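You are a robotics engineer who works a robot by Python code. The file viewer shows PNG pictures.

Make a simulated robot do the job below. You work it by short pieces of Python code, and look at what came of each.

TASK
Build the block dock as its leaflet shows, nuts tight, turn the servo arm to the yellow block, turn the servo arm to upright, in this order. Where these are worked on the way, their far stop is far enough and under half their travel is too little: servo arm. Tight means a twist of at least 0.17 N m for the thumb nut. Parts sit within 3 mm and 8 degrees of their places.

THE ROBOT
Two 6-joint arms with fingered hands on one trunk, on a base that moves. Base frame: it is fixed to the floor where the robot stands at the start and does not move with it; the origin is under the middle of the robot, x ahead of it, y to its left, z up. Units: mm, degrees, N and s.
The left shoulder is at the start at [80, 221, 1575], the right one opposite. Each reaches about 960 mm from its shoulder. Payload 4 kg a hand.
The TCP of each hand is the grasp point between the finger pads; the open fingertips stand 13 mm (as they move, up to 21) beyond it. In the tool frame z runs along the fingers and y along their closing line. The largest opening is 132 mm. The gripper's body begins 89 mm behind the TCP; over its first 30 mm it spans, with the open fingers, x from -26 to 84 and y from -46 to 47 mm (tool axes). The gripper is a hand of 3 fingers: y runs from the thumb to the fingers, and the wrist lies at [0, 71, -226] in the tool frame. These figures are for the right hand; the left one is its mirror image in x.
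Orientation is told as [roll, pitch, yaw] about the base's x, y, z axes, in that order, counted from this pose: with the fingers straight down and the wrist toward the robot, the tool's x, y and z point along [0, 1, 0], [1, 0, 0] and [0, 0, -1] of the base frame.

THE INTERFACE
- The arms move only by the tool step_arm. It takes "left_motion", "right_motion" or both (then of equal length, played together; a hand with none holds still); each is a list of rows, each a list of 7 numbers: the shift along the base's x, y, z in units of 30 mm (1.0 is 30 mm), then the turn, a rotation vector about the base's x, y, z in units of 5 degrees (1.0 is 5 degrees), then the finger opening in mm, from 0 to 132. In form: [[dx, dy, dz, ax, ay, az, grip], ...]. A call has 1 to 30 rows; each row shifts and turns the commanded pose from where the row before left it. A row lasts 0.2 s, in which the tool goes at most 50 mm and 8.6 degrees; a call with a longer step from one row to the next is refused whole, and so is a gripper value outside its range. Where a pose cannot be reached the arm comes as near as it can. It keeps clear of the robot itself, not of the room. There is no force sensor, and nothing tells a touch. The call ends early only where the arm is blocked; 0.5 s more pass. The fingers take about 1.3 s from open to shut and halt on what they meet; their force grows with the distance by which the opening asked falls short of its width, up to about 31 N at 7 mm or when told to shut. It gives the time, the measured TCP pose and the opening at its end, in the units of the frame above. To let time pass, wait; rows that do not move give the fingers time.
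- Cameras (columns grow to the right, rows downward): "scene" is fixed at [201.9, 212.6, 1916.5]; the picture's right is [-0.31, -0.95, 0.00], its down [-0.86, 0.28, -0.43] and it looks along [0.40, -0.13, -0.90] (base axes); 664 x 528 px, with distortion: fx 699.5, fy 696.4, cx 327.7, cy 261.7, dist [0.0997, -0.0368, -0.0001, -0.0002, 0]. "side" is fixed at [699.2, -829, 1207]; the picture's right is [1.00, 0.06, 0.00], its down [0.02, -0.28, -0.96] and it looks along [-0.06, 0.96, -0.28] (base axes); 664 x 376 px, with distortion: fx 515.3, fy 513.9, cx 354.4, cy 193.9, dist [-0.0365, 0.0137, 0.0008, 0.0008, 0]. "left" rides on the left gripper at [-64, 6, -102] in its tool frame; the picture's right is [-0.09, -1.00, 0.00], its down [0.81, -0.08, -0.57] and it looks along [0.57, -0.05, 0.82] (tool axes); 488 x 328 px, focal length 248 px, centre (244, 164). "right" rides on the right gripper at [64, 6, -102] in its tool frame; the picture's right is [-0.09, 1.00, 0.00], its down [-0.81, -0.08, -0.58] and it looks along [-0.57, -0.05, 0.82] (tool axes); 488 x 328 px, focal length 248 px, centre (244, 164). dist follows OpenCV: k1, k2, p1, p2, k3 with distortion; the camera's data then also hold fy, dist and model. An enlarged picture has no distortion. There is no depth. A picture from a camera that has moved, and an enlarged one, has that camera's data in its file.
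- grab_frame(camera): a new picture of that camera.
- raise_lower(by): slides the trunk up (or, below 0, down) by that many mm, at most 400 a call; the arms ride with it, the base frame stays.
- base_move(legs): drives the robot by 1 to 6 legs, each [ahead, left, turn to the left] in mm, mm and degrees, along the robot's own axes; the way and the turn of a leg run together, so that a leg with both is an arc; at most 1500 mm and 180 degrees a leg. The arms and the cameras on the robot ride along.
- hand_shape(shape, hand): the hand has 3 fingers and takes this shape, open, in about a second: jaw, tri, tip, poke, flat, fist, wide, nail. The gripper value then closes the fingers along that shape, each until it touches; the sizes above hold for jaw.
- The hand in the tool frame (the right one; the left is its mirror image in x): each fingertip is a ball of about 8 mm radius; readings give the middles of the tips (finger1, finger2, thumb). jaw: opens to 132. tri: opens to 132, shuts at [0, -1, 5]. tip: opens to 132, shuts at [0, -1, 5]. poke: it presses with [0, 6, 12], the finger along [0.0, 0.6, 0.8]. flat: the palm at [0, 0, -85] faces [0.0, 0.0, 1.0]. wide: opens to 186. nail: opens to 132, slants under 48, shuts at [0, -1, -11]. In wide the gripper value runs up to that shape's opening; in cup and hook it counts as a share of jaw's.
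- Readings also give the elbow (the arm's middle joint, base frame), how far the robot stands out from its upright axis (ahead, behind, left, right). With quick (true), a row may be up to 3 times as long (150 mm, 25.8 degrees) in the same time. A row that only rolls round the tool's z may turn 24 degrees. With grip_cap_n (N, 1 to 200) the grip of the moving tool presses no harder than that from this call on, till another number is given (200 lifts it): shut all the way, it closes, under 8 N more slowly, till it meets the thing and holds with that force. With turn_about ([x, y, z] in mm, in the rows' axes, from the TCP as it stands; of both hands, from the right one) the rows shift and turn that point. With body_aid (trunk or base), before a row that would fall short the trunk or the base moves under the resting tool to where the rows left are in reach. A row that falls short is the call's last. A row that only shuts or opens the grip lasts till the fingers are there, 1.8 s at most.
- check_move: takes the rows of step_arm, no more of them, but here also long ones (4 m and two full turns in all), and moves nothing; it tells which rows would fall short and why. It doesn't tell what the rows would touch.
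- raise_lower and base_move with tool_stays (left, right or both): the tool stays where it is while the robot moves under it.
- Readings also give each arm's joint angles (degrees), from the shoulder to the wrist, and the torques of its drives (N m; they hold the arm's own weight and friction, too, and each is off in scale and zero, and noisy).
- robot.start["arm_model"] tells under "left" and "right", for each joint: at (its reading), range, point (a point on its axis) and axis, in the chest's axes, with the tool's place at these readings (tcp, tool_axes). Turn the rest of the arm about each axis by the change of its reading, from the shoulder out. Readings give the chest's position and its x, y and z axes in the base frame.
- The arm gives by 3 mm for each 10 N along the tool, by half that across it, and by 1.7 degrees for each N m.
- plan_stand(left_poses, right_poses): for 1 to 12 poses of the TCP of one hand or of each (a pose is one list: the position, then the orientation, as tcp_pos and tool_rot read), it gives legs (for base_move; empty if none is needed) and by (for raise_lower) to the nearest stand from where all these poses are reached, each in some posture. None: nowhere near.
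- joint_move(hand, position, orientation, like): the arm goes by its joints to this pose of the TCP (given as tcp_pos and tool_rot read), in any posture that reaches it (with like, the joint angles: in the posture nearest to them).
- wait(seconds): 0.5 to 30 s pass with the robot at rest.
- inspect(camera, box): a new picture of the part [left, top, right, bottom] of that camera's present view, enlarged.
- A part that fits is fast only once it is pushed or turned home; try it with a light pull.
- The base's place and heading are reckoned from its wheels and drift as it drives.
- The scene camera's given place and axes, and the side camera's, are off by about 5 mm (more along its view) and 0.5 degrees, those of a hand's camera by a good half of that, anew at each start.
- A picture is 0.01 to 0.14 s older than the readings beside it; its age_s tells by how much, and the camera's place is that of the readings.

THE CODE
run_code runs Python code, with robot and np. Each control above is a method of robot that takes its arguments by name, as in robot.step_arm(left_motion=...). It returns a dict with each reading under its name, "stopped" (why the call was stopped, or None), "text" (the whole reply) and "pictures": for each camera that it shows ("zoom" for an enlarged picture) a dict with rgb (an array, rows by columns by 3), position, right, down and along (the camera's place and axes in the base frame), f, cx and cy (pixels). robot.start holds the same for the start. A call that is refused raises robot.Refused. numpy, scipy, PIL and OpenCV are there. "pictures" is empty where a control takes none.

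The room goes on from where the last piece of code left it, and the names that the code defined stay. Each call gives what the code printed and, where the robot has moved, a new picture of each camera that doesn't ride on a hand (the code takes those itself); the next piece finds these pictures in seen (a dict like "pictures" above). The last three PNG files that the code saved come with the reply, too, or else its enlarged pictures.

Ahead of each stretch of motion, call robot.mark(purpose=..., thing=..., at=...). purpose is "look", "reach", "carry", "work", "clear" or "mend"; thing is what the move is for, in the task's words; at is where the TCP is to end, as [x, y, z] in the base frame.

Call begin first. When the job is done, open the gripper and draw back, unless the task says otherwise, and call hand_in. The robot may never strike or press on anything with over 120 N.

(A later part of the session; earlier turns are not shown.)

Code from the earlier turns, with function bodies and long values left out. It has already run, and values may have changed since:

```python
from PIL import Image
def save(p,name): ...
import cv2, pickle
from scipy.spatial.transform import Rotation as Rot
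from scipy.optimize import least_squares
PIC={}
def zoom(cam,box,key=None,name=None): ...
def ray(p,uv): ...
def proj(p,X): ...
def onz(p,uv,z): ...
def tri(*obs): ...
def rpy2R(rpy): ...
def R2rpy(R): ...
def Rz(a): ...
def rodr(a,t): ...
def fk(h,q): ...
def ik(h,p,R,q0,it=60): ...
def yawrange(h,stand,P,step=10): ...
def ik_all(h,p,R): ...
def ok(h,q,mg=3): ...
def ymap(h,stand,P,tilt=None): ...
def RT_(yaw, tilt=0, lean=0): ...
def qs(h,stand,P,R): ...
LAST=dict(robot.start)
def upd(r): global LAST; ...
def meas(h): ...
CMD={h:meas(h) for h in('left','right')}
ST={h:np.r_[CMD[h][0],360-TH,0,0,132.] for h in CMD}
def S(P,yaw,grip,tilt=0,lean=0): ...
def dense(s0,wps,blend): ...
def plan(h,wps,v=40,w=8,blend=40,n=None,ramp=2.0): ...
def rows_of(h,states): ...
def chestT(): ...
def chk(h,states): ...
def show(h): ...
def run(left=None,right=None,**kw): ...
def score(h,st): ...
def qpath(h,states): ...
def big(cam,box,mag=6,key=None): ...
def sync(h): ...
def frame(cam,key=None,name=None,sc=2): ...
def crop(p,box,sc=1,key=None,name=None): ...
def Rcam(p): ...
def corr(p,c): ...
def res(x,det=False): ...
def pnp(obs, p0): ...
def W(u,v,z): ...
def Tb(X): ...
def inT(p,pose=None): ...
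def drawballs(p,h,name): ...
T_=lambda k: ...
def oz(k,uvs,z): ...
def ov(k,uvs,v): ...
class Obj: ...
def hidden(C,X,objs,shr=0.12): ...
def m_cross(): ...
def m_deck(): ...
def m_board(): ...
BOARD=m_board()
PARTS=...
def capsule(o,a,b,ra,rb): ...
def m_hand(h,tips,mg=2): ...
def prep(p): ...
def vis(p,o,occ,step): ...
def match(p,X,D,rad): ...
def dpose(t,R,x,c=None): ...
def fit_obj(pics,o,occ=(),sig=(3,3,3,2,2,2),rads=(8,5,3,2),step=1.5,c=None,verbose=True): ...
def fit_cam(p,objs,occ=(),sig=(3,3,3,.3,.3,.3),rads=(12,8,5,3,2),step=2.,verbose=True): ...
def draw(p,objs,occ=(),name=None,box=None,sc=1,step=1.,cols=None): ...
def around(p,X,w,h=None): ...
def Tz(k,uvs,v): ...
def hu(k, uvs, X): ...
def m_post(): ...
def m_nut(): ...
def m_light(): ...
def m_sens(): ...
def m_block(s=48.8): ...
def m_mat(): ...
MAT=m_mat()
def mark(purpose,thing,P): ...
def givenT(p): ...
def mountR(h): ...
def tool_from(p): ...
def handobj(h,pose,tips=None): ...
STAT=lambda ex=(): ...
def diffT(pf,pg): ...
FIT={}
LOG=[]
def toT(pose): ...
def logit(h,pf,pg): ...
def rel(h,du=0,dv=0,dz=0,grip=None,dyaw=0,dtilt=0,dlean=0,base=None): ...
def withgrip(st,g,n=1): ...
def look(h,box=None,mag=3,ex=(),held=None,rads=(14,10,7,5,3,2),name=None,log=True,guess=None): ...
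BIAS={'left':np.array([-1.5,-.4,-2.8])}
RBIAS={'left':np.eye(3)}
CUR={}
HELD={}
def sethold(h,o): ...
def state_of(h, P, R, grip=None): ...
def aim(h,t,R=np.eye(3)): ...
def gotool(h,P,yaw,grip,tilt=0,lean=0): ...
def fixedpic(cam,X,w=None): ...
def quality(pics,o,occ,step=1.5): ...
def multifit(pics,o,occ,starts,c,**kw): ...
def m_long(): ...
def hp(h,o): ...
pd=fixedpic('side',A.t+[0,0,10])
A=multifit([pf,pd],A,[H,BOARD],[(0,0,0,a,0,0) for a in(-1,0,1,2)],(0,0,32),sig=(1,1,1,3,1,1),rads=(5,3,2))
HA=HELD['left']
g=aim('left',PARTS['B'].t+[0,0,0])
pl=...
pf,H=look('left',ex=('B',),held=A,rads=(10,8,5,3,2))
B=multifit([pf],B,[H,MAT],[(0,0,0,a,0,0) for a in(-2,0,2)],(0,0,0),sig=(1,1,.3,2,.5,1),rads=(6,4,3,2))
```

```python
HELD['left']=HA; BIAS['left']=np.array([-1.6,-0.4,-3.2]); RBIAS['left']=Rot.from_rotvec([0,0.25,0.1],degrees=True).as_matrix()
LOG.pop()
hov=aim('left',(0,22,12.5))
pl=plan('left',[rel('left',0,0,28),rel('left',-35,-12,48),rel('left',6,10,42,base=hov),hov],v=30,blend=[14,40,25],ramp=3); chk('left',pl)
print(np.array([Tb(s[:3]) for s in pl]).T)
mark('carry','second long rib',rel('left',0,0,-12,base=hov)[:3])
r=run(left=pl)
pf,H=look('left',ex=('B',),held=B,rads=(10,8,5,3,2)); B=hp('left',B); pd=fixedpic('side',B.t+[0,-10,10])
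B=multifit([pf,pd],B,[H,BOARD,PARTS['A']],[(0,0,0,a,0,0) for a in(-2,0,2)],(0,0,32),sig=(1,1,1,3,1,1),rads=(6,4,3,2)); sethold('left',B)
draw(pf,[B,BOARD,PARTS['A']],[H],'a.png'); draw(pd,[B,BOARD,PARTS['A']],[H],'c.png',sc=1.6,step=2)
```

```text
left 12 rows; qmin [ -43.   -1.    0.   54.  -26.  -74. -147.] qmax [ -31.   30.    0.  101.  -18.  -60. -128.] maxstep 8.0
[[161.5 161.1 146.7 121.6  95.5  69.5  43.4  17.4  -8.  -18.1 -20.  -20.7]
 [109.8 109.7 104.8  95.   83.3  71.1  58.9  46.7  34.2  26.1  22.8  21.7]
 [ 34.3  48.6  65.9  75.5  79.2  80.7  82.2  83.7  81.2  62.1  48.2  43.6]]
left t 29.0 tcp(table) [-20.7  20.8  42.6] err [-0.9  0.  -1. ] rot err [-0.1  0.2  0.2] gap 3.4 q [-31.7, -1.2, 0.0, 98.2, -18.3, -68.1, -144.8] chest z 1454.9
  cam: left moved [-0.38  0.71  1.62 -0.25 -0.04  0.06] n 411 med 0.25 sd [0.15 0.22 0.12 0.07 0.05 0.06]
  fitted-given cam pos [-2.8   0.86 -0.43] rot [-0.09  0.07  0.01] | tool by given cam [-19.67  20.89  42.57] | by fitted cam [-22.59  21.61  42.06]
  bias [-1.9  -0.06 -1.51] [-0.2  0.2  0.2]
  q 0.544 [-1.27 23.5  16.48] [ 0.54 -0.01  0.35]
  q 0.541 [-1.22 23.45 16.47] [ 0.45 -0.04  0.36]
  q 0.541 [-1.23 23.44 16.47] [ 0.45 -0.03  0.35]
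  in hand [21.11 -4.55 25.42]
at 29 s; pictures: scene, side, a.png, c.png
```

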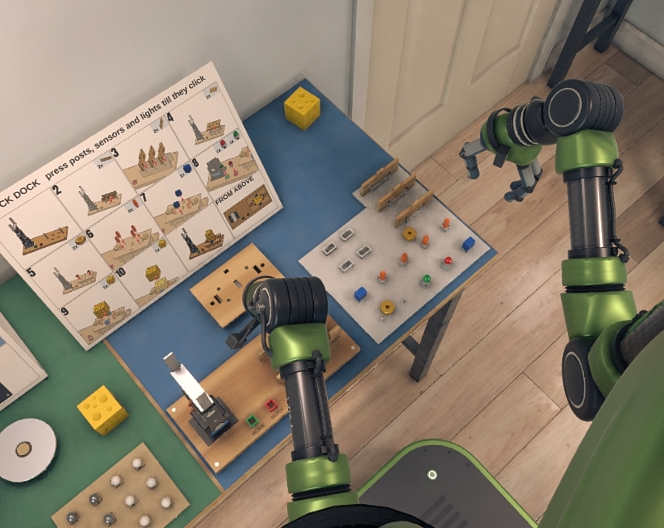

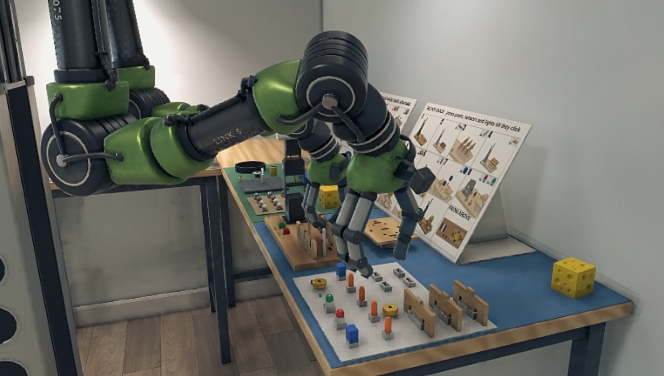

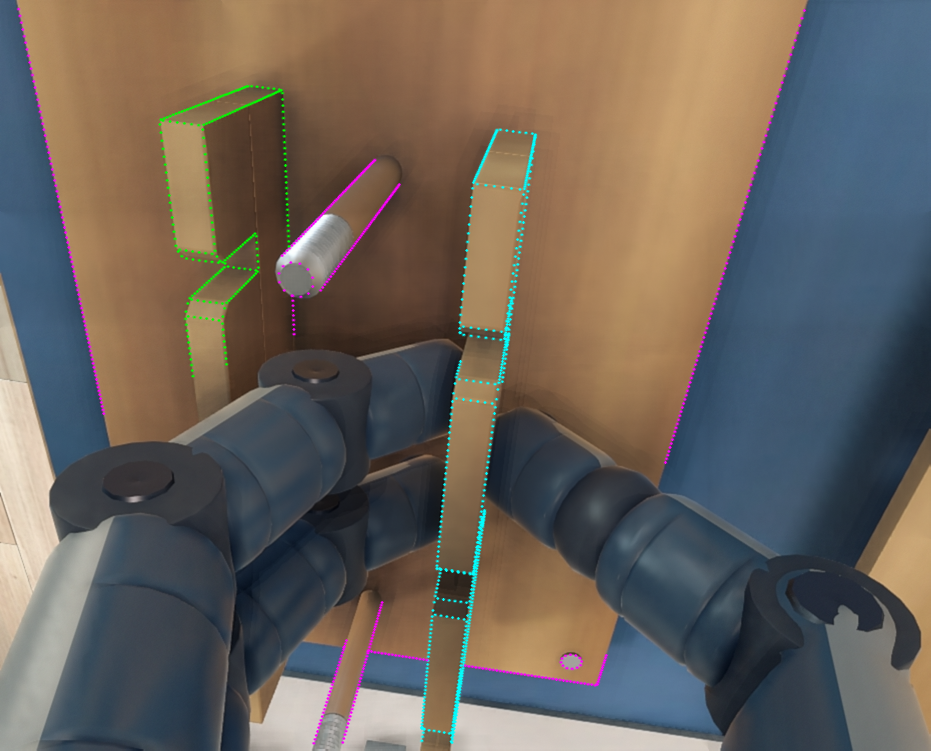

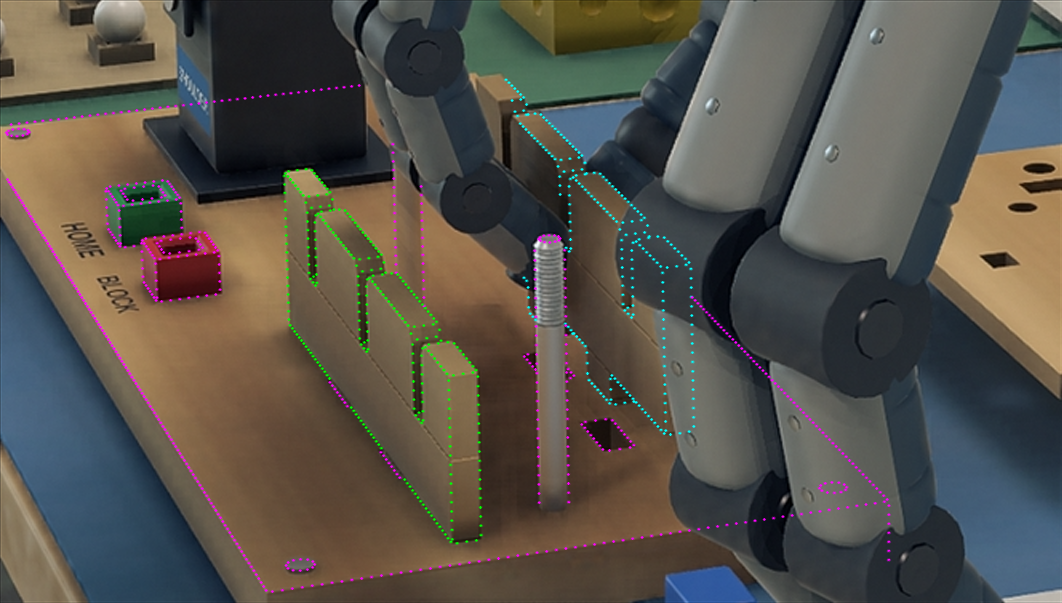

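```python
HR=handobj('right',tool_from(FIT['r1'])); BIAS['right']=tool_from(FIT['r1'])[0]-toT(CMD['right'])[0]; RBIAS['right']=np.eye(3); CUR['right']=(FIT['r1'],HR)
ps=fixedpic('scene',B.t+[-40,0,15])
B=multifit([pf,pd],B,[H,HR,BOARD,PARTS['A']],[(a,0,b,0,0,0) for a in(-1,1) for b in(-1.5,0,1.5)],(0,0,32),sig=(1,1,1,3,1,1),rads=(4,3,2)); sethold('left',B)
draw(ps,[B,BOARD,PARTS['A']],[],'b.png',box=around(ps,B.t+[-50,0,15],260),sc=3,step=2); draw(pd,[B,BOARD,PARTS['A']],[H,HR],'c.png',box=[270,30,470,300],sc=3.5,step=2.5)
```

```text
q 0.608 [-1.29 23.5  16.49] [ 0.55 -0.02  0.34]
  q 0.608 [-1.29 23.5  16.49] [ 0.55 -0.01  0.34]
  q 0.608 [-1.28 23.5  16.49] [ 0.55 -0.02  0.35]
  in hand [21.1  -4.55 25.41]
at 29 s; pictures: b.png, c.png
```

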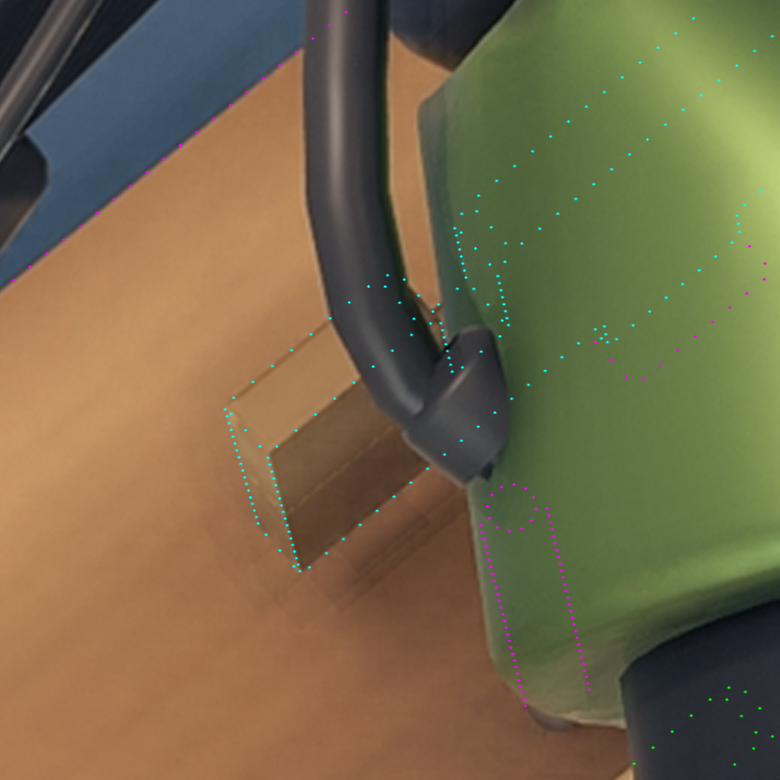

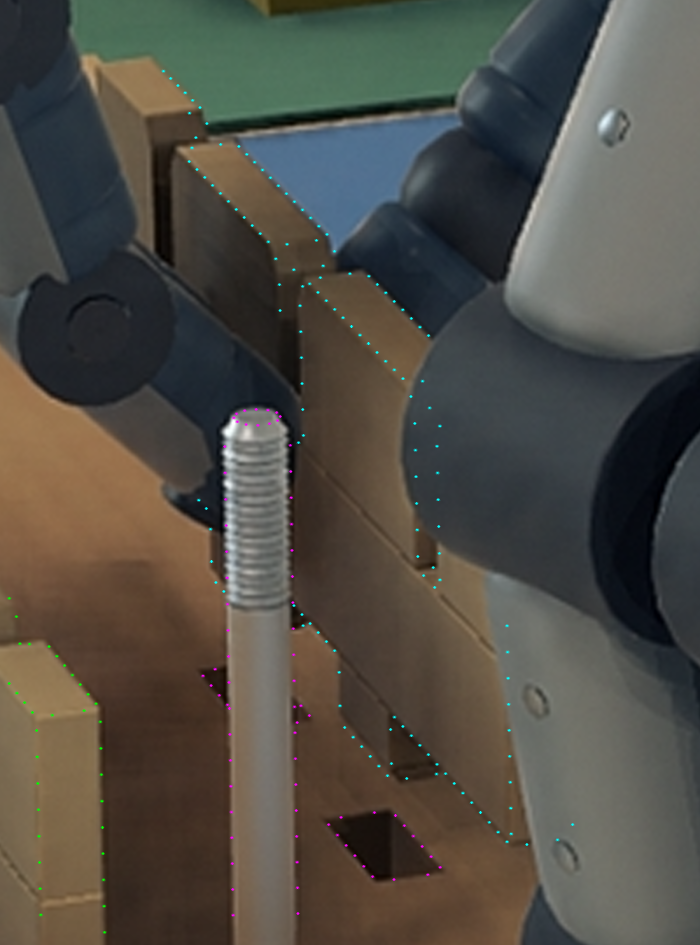

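```python
r=run(left=plan('left',[aim('left',(-0.2,22,11.5)),aim('left',(-0.2,22,-0.3))],v=4.5,w=2.5,blend=2))
pf,H=look('left',ex=('B',),held=B,rads=(10,8,5,3,2),log=False); B=hp('left',B); pd=fixedpic('side',B.t+[0,-10,10])
B=multifit([pf,pd],B,[H,HR,BOARD,PARTS['A']],[(0,0,0,a,0,0) for a in(-1,0,1)],(0,0,32),sig=(1,1,1,3,1,1),rads=(5,3,2)); sethold('left',B)
draw(pd,[B,BOARD,PARTS['A']],[H,HR],'c.png',sc=1.6,step=2.5)
```

```text
left t 30.6 tcp(table) [-18.6  18.7  26.4] err [-1.8 -1.  -0.4] rot err [ 0.1 -0.3  0.1] gap 3.4 q [-31.8, -1.1, 0.0, 95.3, -18.5, -65.4, -144.2] chest z 1455.0
  cam: left moved [ 0.17 -0.59  0.17  0.51  0.01 -0.15] n 340 med 0.34 sd [0.13 0.19 0.14 0.08 0.06 0.06]
  fitted-given cam pos [-3.57  1.74 -0.66] rot [-0.1   0.15 -0.03] | tool by given cam [-17.53  19.11  26.23] | by fitted cam [-21.37  20.63  25.4 ]
  bias [-1.76  0.09 -1.4 ] [0.3 0.2 0. ]
  q 0.727 [-0.25 22.2  -0.09] [-0.01  0.15 -0.15]
  q 0.727 [-0.25 22.2  -0.09] [-0.01  0.15 -0.15]
  q 0.727 [-0.25 22.2  -0.09] [-0.01  0.15 -0.15]
  in hand [20.91 -4.41 25.33]
at 31 s; pictures: scene, side, c.png
```

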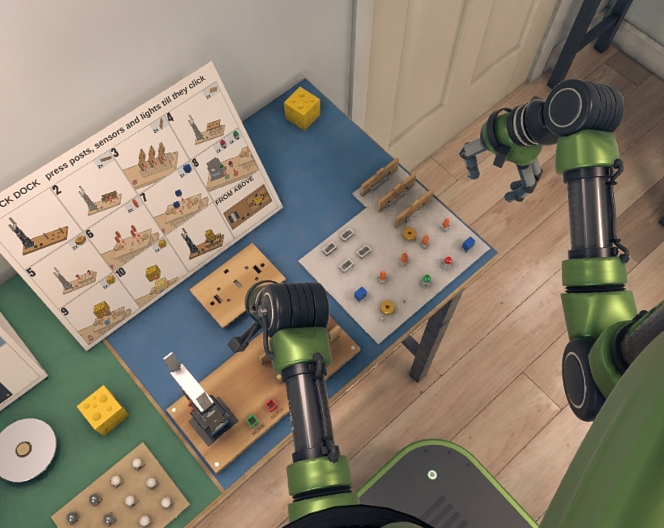

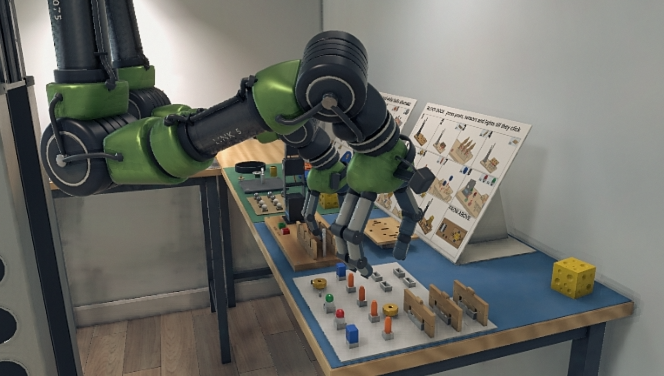

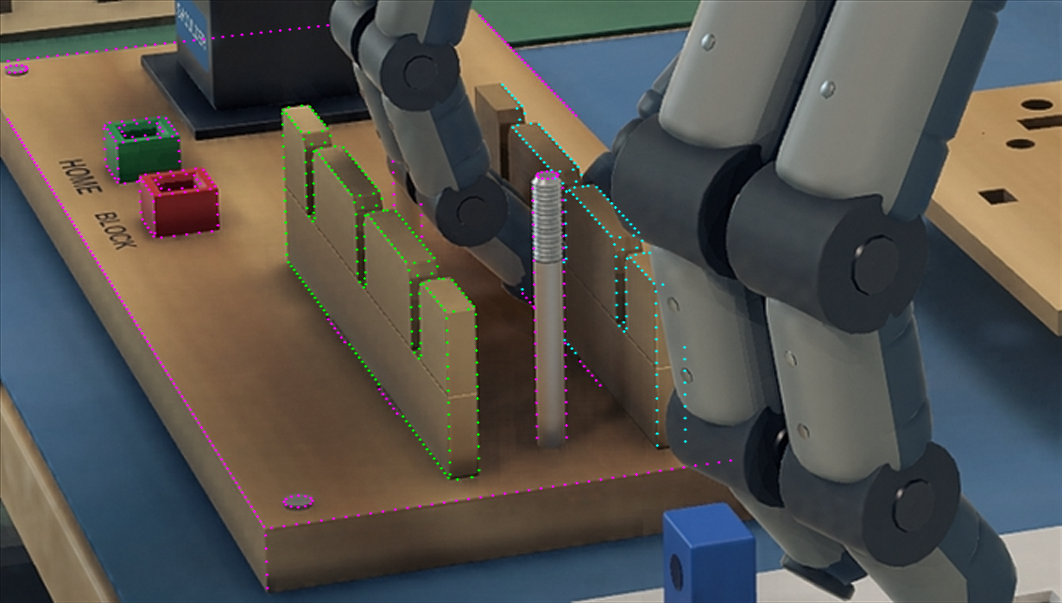

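```python
PARTS['B']=B
mark('reach','cross rib',W(325,65,20))
r=upd(robot.hand_shape(shape='tip',hand='right')); ST['right'][6]=132
print(LAST['right_fingertips'],LAST['right_finger_gap'],LAST['right_shape'])
frame('right',None,'a.png')
```

```text
[[11.7, 71.7, 5.8], [-12.3, 71.7, 6.2], [0.0, -73.9, 4.6]] 131.6 tip
at 31 s; pictures: scene, side, a.png
```

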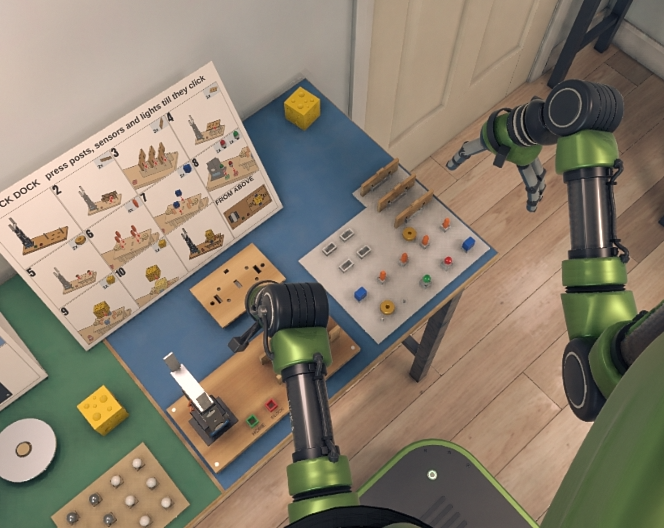

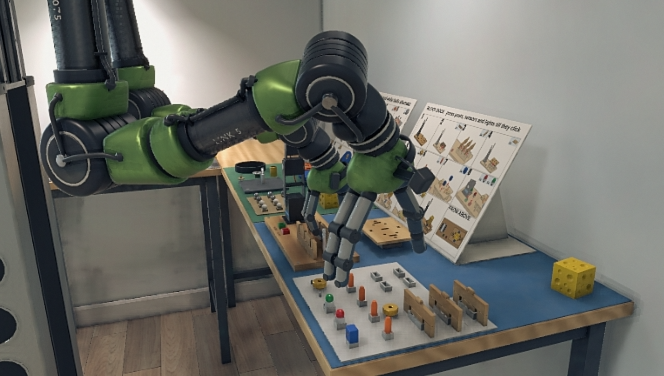

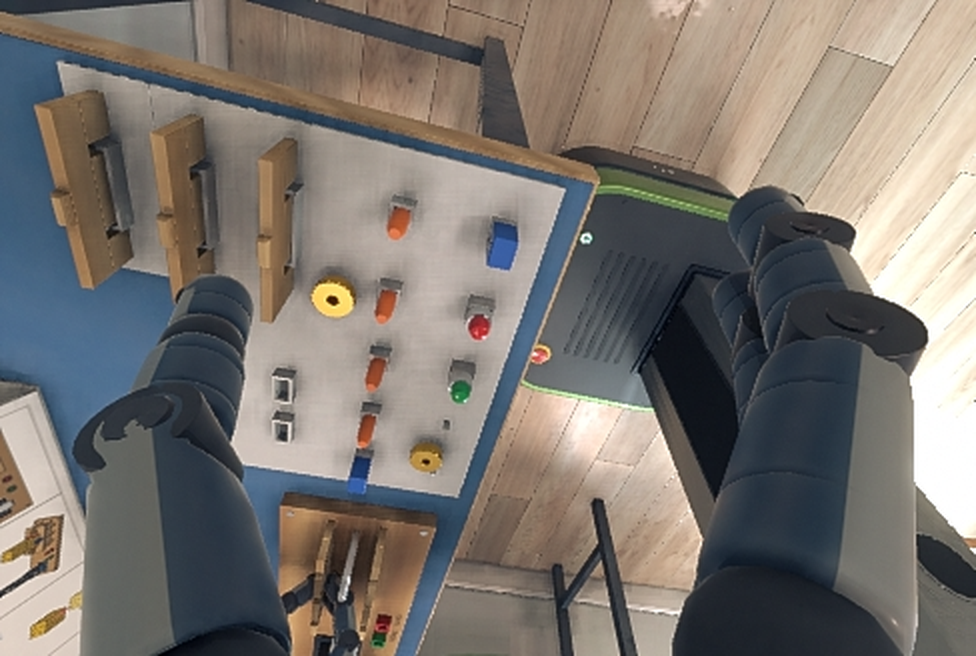

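```python
def qat(h,P,yaw,tilt=0,lean=0,dz=0):
    c,Rc=chestT(); so=ik_all(h,Rc.T@(W(*P)-c-[0,0,dz]),Rc.T@RT_(yaw,tilt,lean)); return so[1][[0,1,3,4,5,6]].round() if so else None
print(Tb(LAST['chest position']))
for dz in(0,60,90,110,125):
    print('dz',dz)
    for n,P,y in(('x1',(325,59,20),263.6),('x3',(325,149,20),263.6),('x3hi',(325,149,70),263.6),('L',(-36,0,31),353.6),('Lhi',(-36,0,75),353.6),('R',(48,0,31),353.6),('Rhi',(48,0,75),353.6),('x1A',(325,65,20),96.4),('x3A',(325,155,20),96.4),('x1Ahi',(325,65,80),96.4),('LA',(-42,0,31),186.4),('RAhi',(42,0,100),186.4)):
        print('   ',n,qat('right',P,y,dz=dz),end='')
    print('\n    deck',qat('left',(-8,155,15),180,dz=dz))
```

```text
[  -1.9 -424.6  647. ]
dz 0
    x1 [  23.    9.   81.   39. -101.   77.]    x3 [ 19.  24.  59.  39. -94.  76.]    x3hi [  19.   23.   70.   39. -101.   82.]    L [ -31.   17.   71.   26. -120.   44.]    Lhi [ -31.   17.   79.   29. -127.   48.]    R [ -22.   11.   80.   22. -126.   35.]    Rhi [ -22.   11.   87.   24. -133.   38.]    x1A [  4.   5.  86. -39. -84. -99.]    x3A [  3.  20.  66. -40. -80. -95.]    x1Ahi [   4.    5.   96.  -39.  -91. -106.]    LA [ -42.   -0.   94.  -25.  -62. -139.]    RAhi [ -32.   -7.  113.  -17.  -69. -155.]
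    deck [ -26.   16.   70.  -21.  -52. -146.]
dz 60
    x1 [ 23.  11.  68.  38. -92.  70.]    x3 [ 19.  29.  41.  39. -83.  67.]    x3hi [ 19.  25.  57.  39. -92.  75.]    L [ -31.   20.   57.   24. -110.   38.]    Lhi [ -31.   18.   68.   26. -117.   42.]    R [ -22.   13.   67.   19. -116.   30.]    Rhi [ -22.   11.   77.   21. -123.   34.]    x1A [  4.   6.  74. -41. -76. -93.]    x3A [  3.  23.  50. -42. -71. -87.]    x1Ahi [  4.   5.  86. -39. -84. -99.]    LA [ -42.    1.   82.  -28.  -53. -134.]    RAhi [ -32.   -8.  103.  -18.  -59. -151.]
    deck [ -26.   20.   55.  -26.  -41. -139.]
dz 90
    x1 [ 23.  13.  60.  38. -88.  66.]    x3 [ 19.  37.  21.  41. -74.  59.]    x3hi [ 19.  27.  48.  39. -87.  71.]    L [ -31.   23.   48.   23. -103.   35.]    Lhi [ -31.   19.   61.   25. -112.   40.]    R [ -22.   15.   59.   18. -110.   28.]    Rhi [ -22.   12.   70.   20. -118.   31.]    x1A [  4.   8.  67. -42. -71. -89.]    x3A [  3.  27.  38. -44. -65. -81.]    x1Ahi [  4.   5.  81. -40. -80. -96.]    LA [ -42.    2.   76.  -30.  -48. -130.]    RAhi [ -32.   -8.   98.  -19.  -55. -149.]
    deck [ -26.   23.   44.  -30.  -34. -133.]
dz 110
    x1 [ 23.  15.  53.  38. -84.  64.]    x3 None    x3hi [ 19.  29.  41.  39. -83.  67.]    L [-31.  25.  39.  23. -98.  33.]    Lhi [ -31.   20.   55.   24. -108.   38.]    R [ -22.   17.   53.   18. -106.   27.]    Rhi [ -22.   13.   66.   19. -115.   30.]    x1A [  4.  10.  61. -43. -68. -86.]    x3A [  3.  32.  25. -47. -59. -75.]    x1Ahi [  4.   6.  76. -40. -77. -94.]    LA [ -42.    3.   71.  -32.  -45. -127.]    RAhi [ -32.   -7.   94.  -20.  -52. -148.]
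    deck [ -26.   26.   35.  -36.  -29. -127.]
dz 125
    x1 [ 23.  17.  48.  38. -81.  61.]    x3 None    x3hi [ 19.  32.  33.  40. -79.  64.]    L [-31.  29.  31.  23. -93.  31.]    Lhi [ -31.   22.   51.   24. -105.   36.]    R [ -22.   19.   48.   18. -102.   26.]    Rhi [ -22.   14.   62.   19. -112.   29.]    x1A [  4.  11.  56. -44. -66. -83.]    x3A None    x1Ahi [  4.   7.  73. -41. -75. -92.]    LA [ -42.    4.   67.  -34.  -42. -125.]    RAhi [ -32.   -7.   91.  -21.  -49. -147.]
    deck [ -26.   32.   22.  -46.  -23. -116.]
at 31 s; pictures: none, as the robot has not moved
```

```python
def held_ends(tau,zc=26):
    a=np.array([0,-53.5,4.6]);b=np.array([12,53.0,5.6]); ex=(b-a)/np.linalg.norm(b-a); z=np.array([0,0,1.]);z-=ex*(ex@z);z/=np.linalg.norm(z); x=np.cross(ex,z)
    up=-np.cos(np.radians(tau))*z+np.sin(np.radians(tau))*x; R=np.stack([ex,np.cross(up,ex),up],1); return (a+b)/2-zc*up,R
bk=BIAS['right'].copy(); print(bk)
for tau in(0,12,20):
  HELD['right']=held_ends(tau)
  for dz in(60,80,100):
    print('tau',tau,'dz',dz,end='')
    for n,t,y in(('x3',(325,155,-11),0),('L',(-42,0,0),90),('R',(42,0,0),90),('Rhi',(42,0,45),90),('Rfar',(42,70,66),90),('Chi',(0,0,66),90)):
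        s=aim('right',t,Rz(y)); print('  ',n,qat('right',Tb(s[:3]),*s[3:6],dz=dz)[[2,4]] if qat('right',Tb(s[:3]),*s[3:6],dz=dz) is not None else None,end='')
    print(s[3:6])
```

```text
[ 5.2 -0.4  0.8]
tau 0 dz 60   x3 [ 42. -82.]   L [  57. -109.]   R [  67. -115.]   Rhi [  77. -123.]   Rfar [  65. -123.]   Chi [  77. -123.][353.6   0.1  -0.5]
tau 0 dz 80   x3 [ 32. -77.]   L [  51. -105.]   R [  62. -111.]   Rhi [  73. -119.]   Rfar [  60. -119.]   Chi [  73. -120.][353.6   0.1  -0.5]
tau 0 dz 100   x3 None   L [  43. -100.]   R [  56. -107.]   Rhi [  68. -116.]   Rfar [  55. -115.]   Chi [  69. -117.][353.6   0.1  -0.5]
tau 12 dz 60   x3 [ 56. -79.]   L [  61. -107.]   R [  69. -114.]   Rhi [  79. -121.]   Rfar [  67. -121.]   Chi [  80. -121.][353.4  12.    0.8]
tau 12 dz 80   x3 [ 49. -76.]   L [  56. -104.]   R [  64. -110.]   Rhi [  75. -118.]   Rfar [  62. -118.]   Chi [  76. -118.][353.4  12.    0.8]
tau 12 dz 100   x3 [ 41. -72.]   L [  49. -100.]   R [  58. -107.]   Rhi [  70. -115.]   Rfar [  57. -114.]   Chi [  72. -115.][353.4  12.    0.8]
tau 20 dz 60   x3 [ 61. -75.]   L [  62. -106.]   R [  68. -113.]   Rhi [  78. -120.]   Rfar [  66. -121.]   Chi [  80. -120.][353.2  19.9   1.8]
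tau 20 dz 80   x3 [ 55. -72.]   L [  56. -103.]   R [  63. -110.]   Rhi [  74. -117.]   Rfar [  62. -117.]   Chi [  76. -117.][353.2  19.9   1.8]
tau 20 dz 100   x3 [ 47. -69.]   L [ 49. -99.]   R [  57. -106.]   Rhi [  69. -114.]   Rfar [  56. -114.]   Chi [  72. -114.][353.2  19.9   1.8]
at 31 s; pictures: none, as the robot has not moved
```

```python
mark('clear','second long rib',rel('left',0,0,115)[:3])
r=run(left=np.array([rel('left',grip=20)]))
r=upd(robot.raise_lower(by=115)); print(r['stopped'],LAST['chest position'],LAST['trunk travel left (down, up)'])
for h in('left','right'):
    ST[h][2]+=115; CMD[h]=(ST[h][:3].copy(),CMD[h][1]); show(h)
HX=held_ends(15); HELD['right']=HX; BIAS['right']=np.array([3.,-0.5,-2])
hov=aim('right',PARTS['x1'].t+[0,0,38]); hov[6]=108; print(Tb(hov[:3]),hov[3:])
pl=plan('left',[S(W(-50,-140,150),190,40),S(W(-230,-180,150),225,40)],blend=80)
pr=plan('right',[rel('right',10,-10,50,base=hov,dyaw=-8),hov],blend=40,n=len(pl),ramp=3)
chk('left',pl);chk('right',pr)
c=robot.check_move(left_motion=rows_of('left',pl),right_motion=rows_of('right',pr)); print(c['text'])
```

```text
left t 32.6 tcp(table) [-19.   20.1  25. ] err [-0.4 -0.6 -1.8] rot err [ 0.1 -0.3  0.1] gap 19.9 q [-31.9, -1.2, 0.0, 95.1, -18.6, -65.1, -144.0] chest z 1454.9
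None [186.4, -28.9, 1569.8] [-823.0, 17.0]
left t 34.5 tcp(table) [-19.   20.1 139.7] err [-0.4 -0.6 -2.1] rot err [-0.1 -0.2  0.1] gap 19.7 q [-31.9, -1.2, 0.0, 95.1, -18.6, -65.2, -144.0] chest z 1569.8
right t 34.5 tcp(table) [391.  -30.3 258.5] err [-1.5  0.1 -1.4] rot err [0.  0.1 0. ] gap 132.0 q [37.6, -7.8, 0.0, 121.1, 33.0, -89.1, 129.2] chest z 1569.8
[321.6  58.4  58.5] [263.3  15.    1.2 108. ]
left 11 rows; qmin [ -48.  -41.    0.   97.  -39.  -76. -143.] qmax [ -20.   -2.    0.  124.  -19.  -66. -103.] maxstep 8.0
right 11 rows; qmin [ 26.  -8.   0.  75.  33. -89.  57.] qmax [ 37.   2.   0. 121.  44. -83. 128.] maxstep 10.0
every row is in reach
left fingertips at the last pose, as now bent (base frame): [[301.0, 263.0, 951.0], [323.0, 254.0, 951.0], [326.0, 293.0, 952.0]]
right fingertips at the last pose, as now bent (base frame): [[788.0, -201.0, 862.0], [766.0, -208.0, 856.0], [733.0, -63.0, 864.0]]
at 35 s; pictures: scene, side
```

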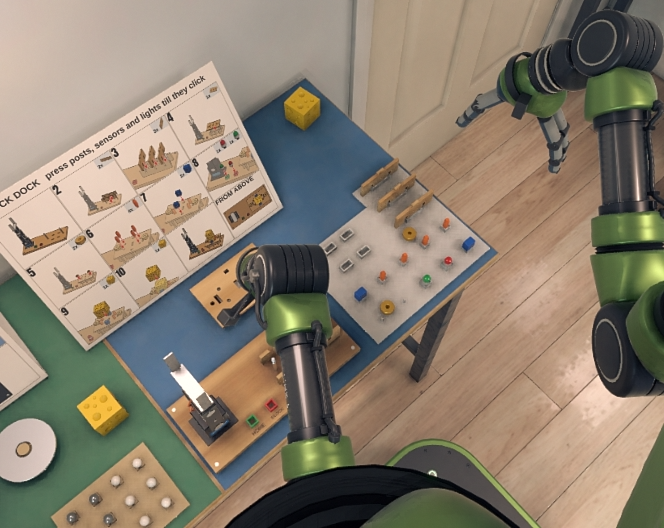

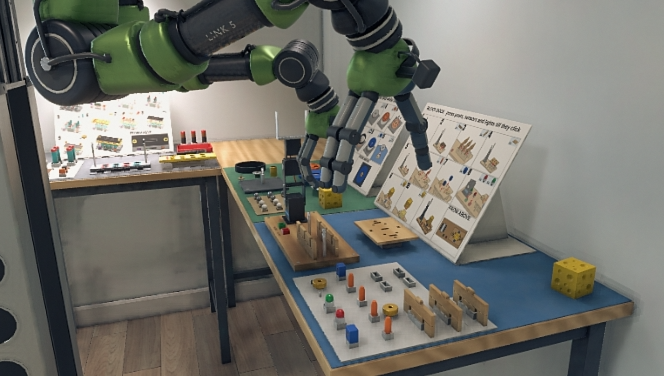

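```python
mark('reach','cross rib',rel('right',0,0,-38,base=hov)[:3])
r=run(left=pl,right=pr)
def m_mat():
    z=-11.4; o=Obj().line((378.8,171,z),(378.8,-77,z),(105.3,-76.9,z),(105.3,131,z),(271.2,131,z),(271.2,171,z),close=True)
    for u in(191.1,243.1,295.1,347.1): o.box(u,4.9,12.8,12.8,z,-1.2)
    for u in(243.1,295.1): o.box(u,-50,14.6,14.6,z,-1.2)
    for v in(65,110,155): o.box(325.1,v,44,12,z,-1.2)
    return o
MAT=m_mat()
pf,H=look('right',box=[30,0,460,260],rads=(20,14,10,7,5,3,2),name='a.png'); print(LAST['right_fingertips'])
pd=fixedpic('side',(325,65,40),150); ps=fixedpic('scene',(325,65,40),150)
def balls(p,pose,tips,im=None,r=8.3,col=(255,255,0)):
    P,R=pose; im=np.asarray(p['rgb']).astype(np.uint8).copy() if im is None else im
    for t in tips:
        c=P+R@np.array(t); d=c-p['position']; d/=np.linalg.norm(d); a=np.cross(d,[0,0,1]); a/=np.linalg.norm(a); b=np.cross(d,a)
        th=np.linspace(0,2*np.pi,50); uv=proj(p,c+r*(np.outer(np.cos(th),a)+np.outer(np.sin(th),b)))
        for x,y in uv: cv2.circle(im,(int((x-.5)*16),int((y-.5)*16)),10,col,-1,cv2.LINE_AA,4)
    return im
for p,n in((pd,'b.png'),(ps,'c.png')):
    q=crop(p,[0,0,p['rgb'].shape[1],p['rgb'].shape[0]],1.6); Image.fromarray(balls(q,(H.t,H.R),LAST['right_fingertips'])).save(n)
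```

```text
left t 38.1 tcp(table) [-231.7 -181.   146.4] err [-1.   1.7 -3.6] rot err [ 0.3 -0.1 -0.2] gap 39.1 q [-20.5, -40.7, 0.0, 123.7, -39.0, -69.2, -104.3] chest z 1569.0
right t 38.1 tcp(table) [322.3  55.1  60.1] err [-3.2 -0.6  1.6] rot err [-0.   0.3  0.2] gap 107.3 q [26.2, 2.2, 0.0, 75.3, 43.5, -83.6, 56.7] chest z 1569.0
  cam: right moved [ 1.33  0.39  3.13 -0.25  0.17  0.16] n 978 med 0.35 sd [0.28 0.19 0.15 0.06 0.09 0.03]
  fitted-given cam pos [4.68 2.42 2.52] rot [-0.06  0.13  0.05] | tool by given cam [321.29  55.44  57.2 ] | by fitted cam [325.73  57.72  59.79]
  bias [ 4.08 -0.65  1.32] [-0.2  0.2  0.2]
[[11.9, 62.5, 4.9], [-11.6, 62.0, 5.5], [-0.4, -63.7, 4.2]]
at 38 s; pictures: scene, side, a.png, b.png, c.png
```

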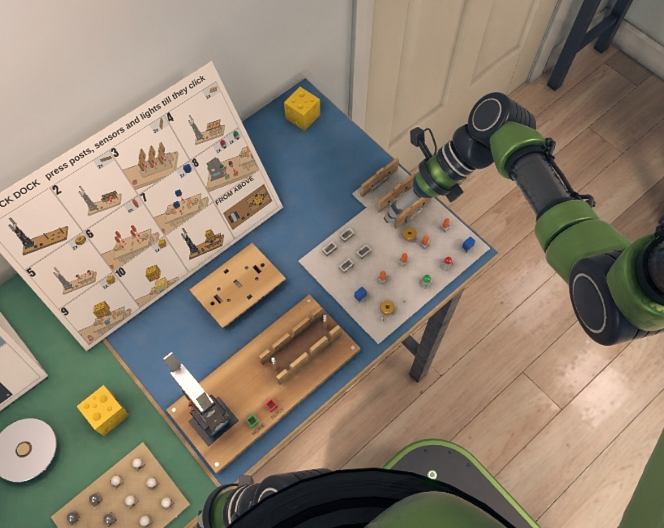

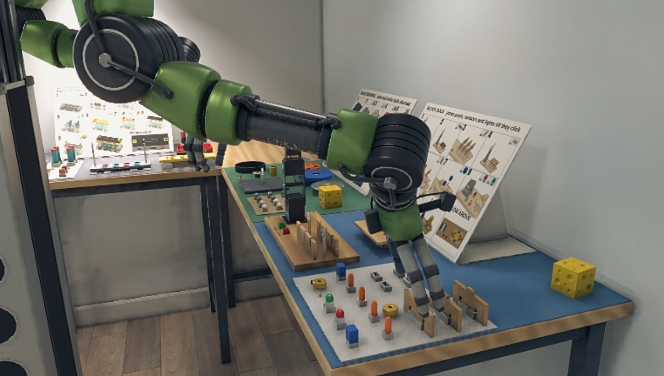

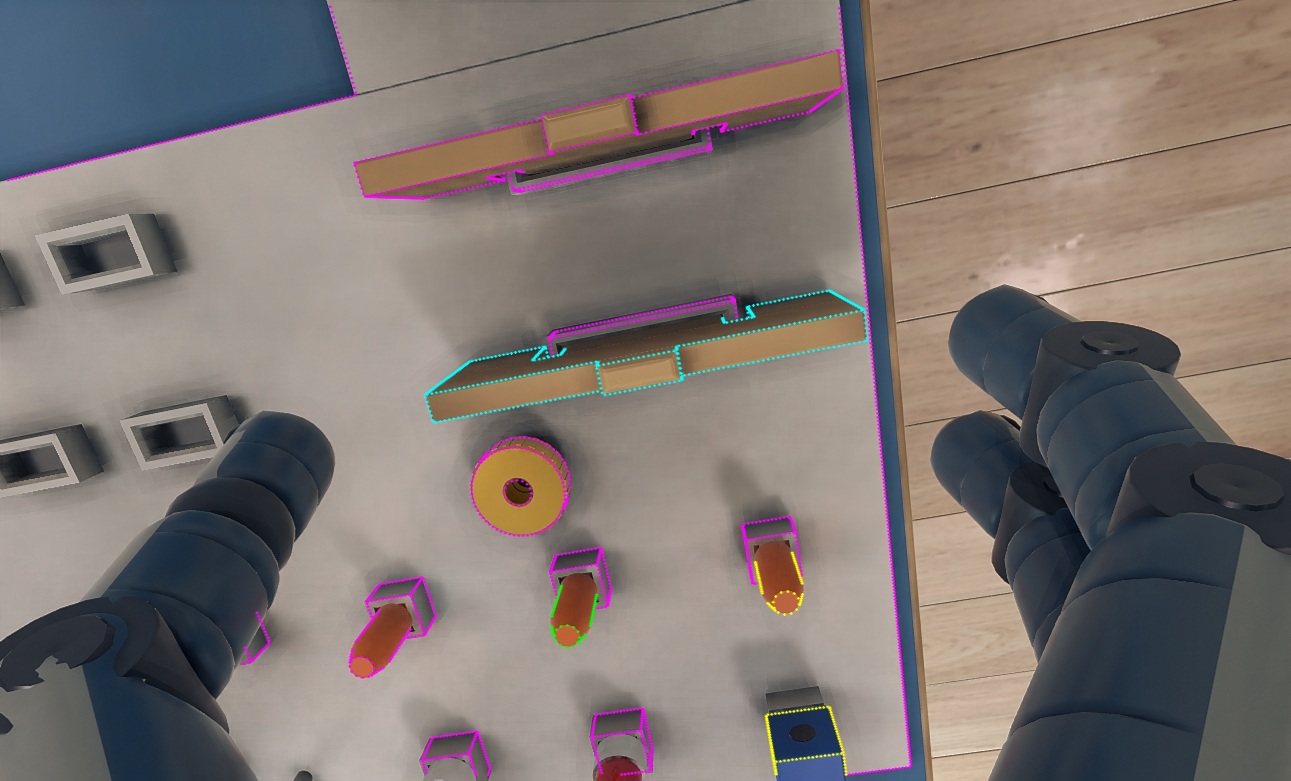

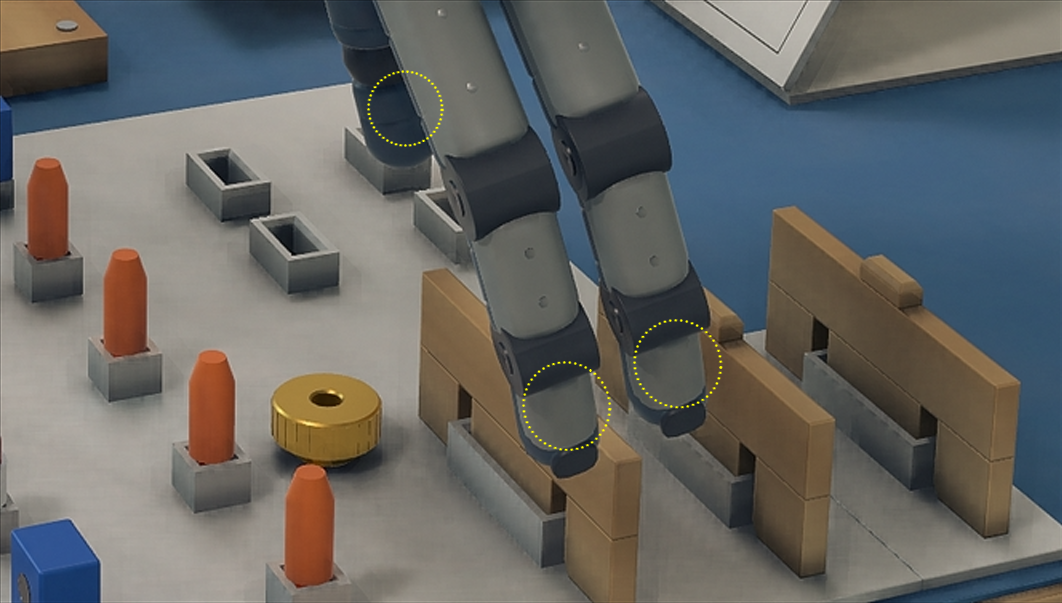

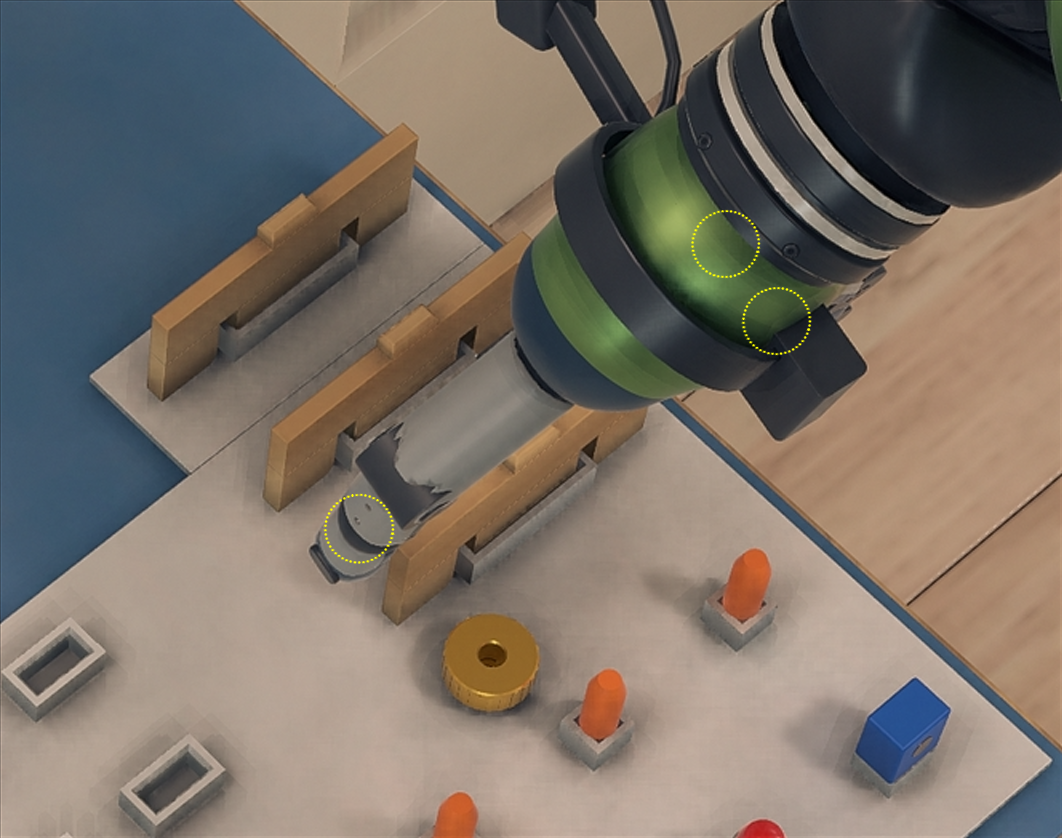

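```python
qd=crop(pd,[0,0,664,377],1.6); qs_=crop(ps,[0,0,664,524],1.6)
def intool(p,uv,H,axis,val):
    o,d=ray(p,uv); o=H.R.T@(o-H.t); d=H.R.T@d; return o+d*(val-o[axis])/d[axis]
for n,uv,y in(('f2',(441,13),72),('f2',(471,87),76),('f2',(529,253),77),('f2',(543,302),76),('f1',(583,47),76),('f1',(640,212),77),('f1',(654,261),76),('nail2',(575,466),68),('nail1',(685,426),68)):
    print(n,intool(qd,uv,H,1,y),intool(qd,uv,H,1,y+3))
print('thumb nail',intool(qs_,(322,565),H,2,13),intool(qs_,(322,565),H,2,16))
def fitsphere(obs,c0,r0=8.5,fixr=False):
    def f(x):
        o_=[]
        for p,uvs in obs:
            for uv in uvs: o,d=ray(p,uv); o_.append(np.linalg.norm(np.cross(x[:3]-o,d))-x[3])
        return np.r_[o_,(x[3]-r0)*(10 if fixr else 0.1),(x[:3]-c0)*0.02]
    s=least_squares(f,np.r_[c0,r0]); return s.x,np.abs(s.fun).max()
crop(pf,[200,380,380,560],4,'t1','a.png'); crop(pf,[910,260,1110,540],3,'t2','b.png'); crop(pd,[190,0,470,320],3,'t3','c.png')
```

```text
f2 [-20.4  72.  -90.6] [-21.1  75.  -92.2]
f2 [-19.1  76.  -76.3] [-19.8  79.  -78.1]
f2 [-15.8  77.  -39.6] [-16.6  80.  -41.6]
f2 [-15.1  76.  -27.9] [-15.8  79.  -29.9]
f1 [  3.2  76.  -76.4] [  2.3  79.  -78.1]
f1 [  6.8  77.  -39.7] [  5.9  80.  -41.7]
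f1 [  7.7  76.  -28. ] [  6.8  79.  -29.9]
nail2 [-14.2  68.   14.8] [-15.   71.   12.6]
nail1 [ 9.  68.  15.1] [ 8.1 71.  12.9]
thumb nail [ -2.  -73.7  13. ] [ -1.7 -72.5  16. ]
at 38 s; pictures: a.png, b.png, c.png
```

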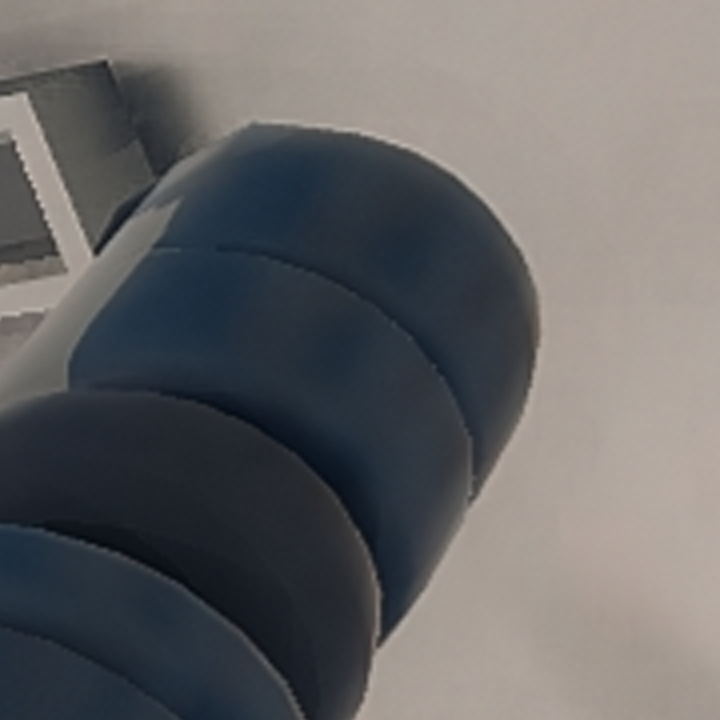

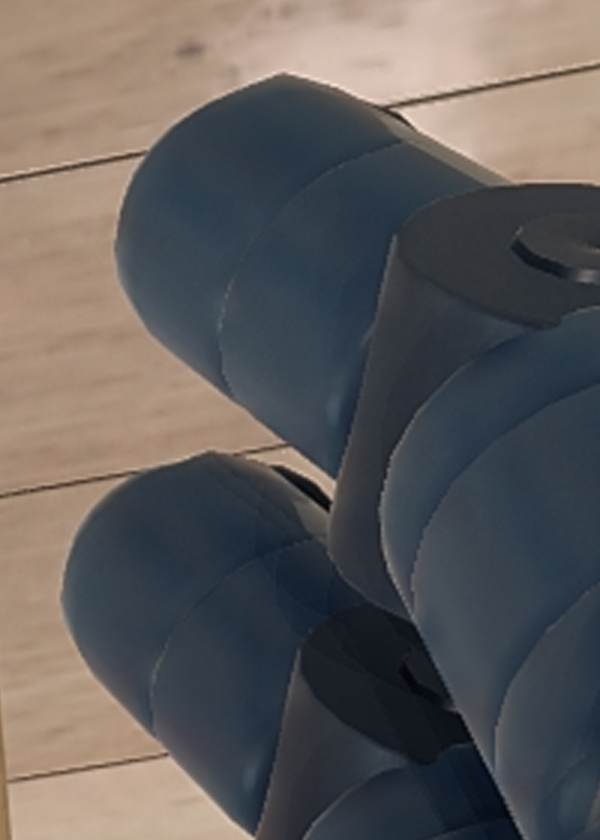

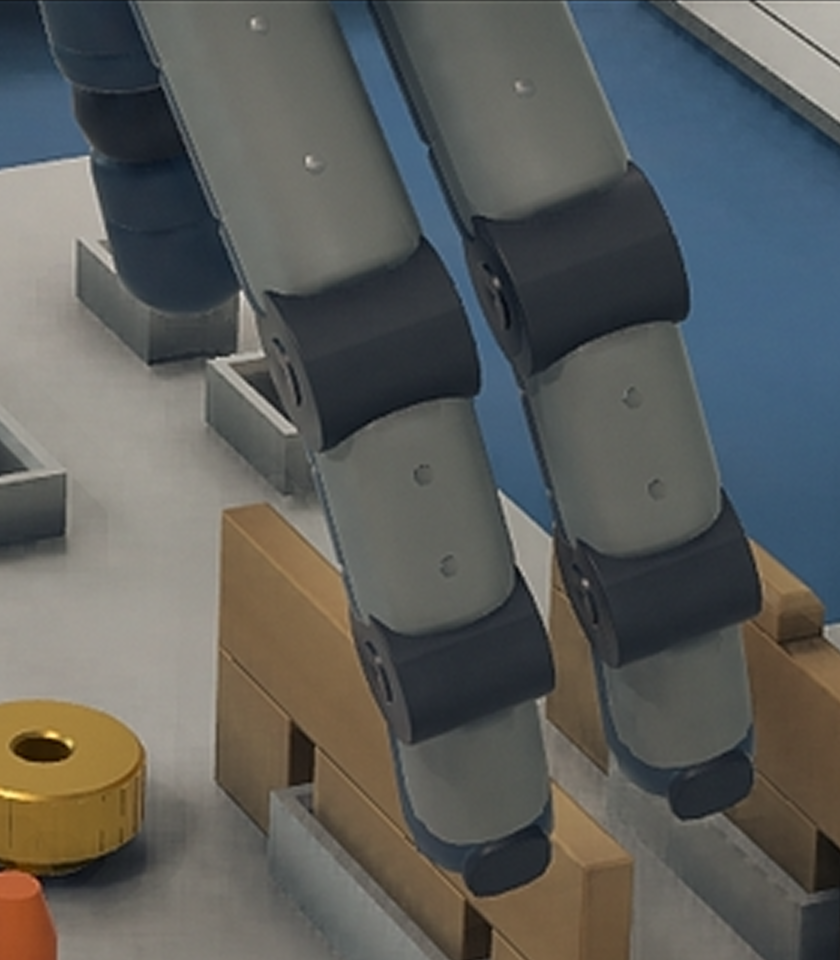

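```python
tips=np.array(LAST['right_fingertips'])
for n,i,obs in(('thumb',2,[(PIC['t1'],[(330,133),(400,155),(460,190),(510,238),(537,295),(538,345)]),(PIC['t3'],[(112,265),(130,295),(160,311),(185,314),(215,305),(232,292)])]),
               ('f1',0,[(PIC['t2'],[(235,93),(180,122),(140,165),(118,220),(118,270),(140,320)]),(PIC['t3'],[(607,735),(615,760),(635,783),(660,793)])]),
               ('f2',1,[(PIC['t2'],[(165,465),(115,490),(80,535),(62,590),(70,640),(100,680)]),(PIC['t3'],[(402,818),(412,845),(430,865),(450,875)])])):
    for fx in(False,True):
        x,e=fitsphere(obs,H.t+H.R@tips[i],8.0,fx); c=H.R.T@(x[:3]-H.t); print(n,'centre',c,'minus reading',c-tips[i],'r',round(x[3],2),'res',round(e,2))
```

```text
thumb centre [ -2.2 -65.    9. ] minus reading [-1.8 -1.3  4.8] r 9.1 res 0.2
thumb centre [ -2.5 -64.6  10.4] minus reading [-2.1 -0.9  6.2] r 8.01 res 0.79
f1 centre [ 9.7 59.2 11. ] minus reading [-2.2 -3.3  6.1] r 7.71 res 0.13
f1 centre [ 9.8 59.4 10.6] minus reading [-2.1 -3.1  5.7] r 8.0 res 0.21
f2 centre [-13.7  59.6  11.4] minus reading [-2.1 -2.4  5.9] r 7.95 res 0.13
f2 centre [-13.6  59.6  11.3] minus reading [-2.  -2.4  5.8] r 8.0 res 0.12
at 38 s; pictures: none, as the robot has not moved
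```

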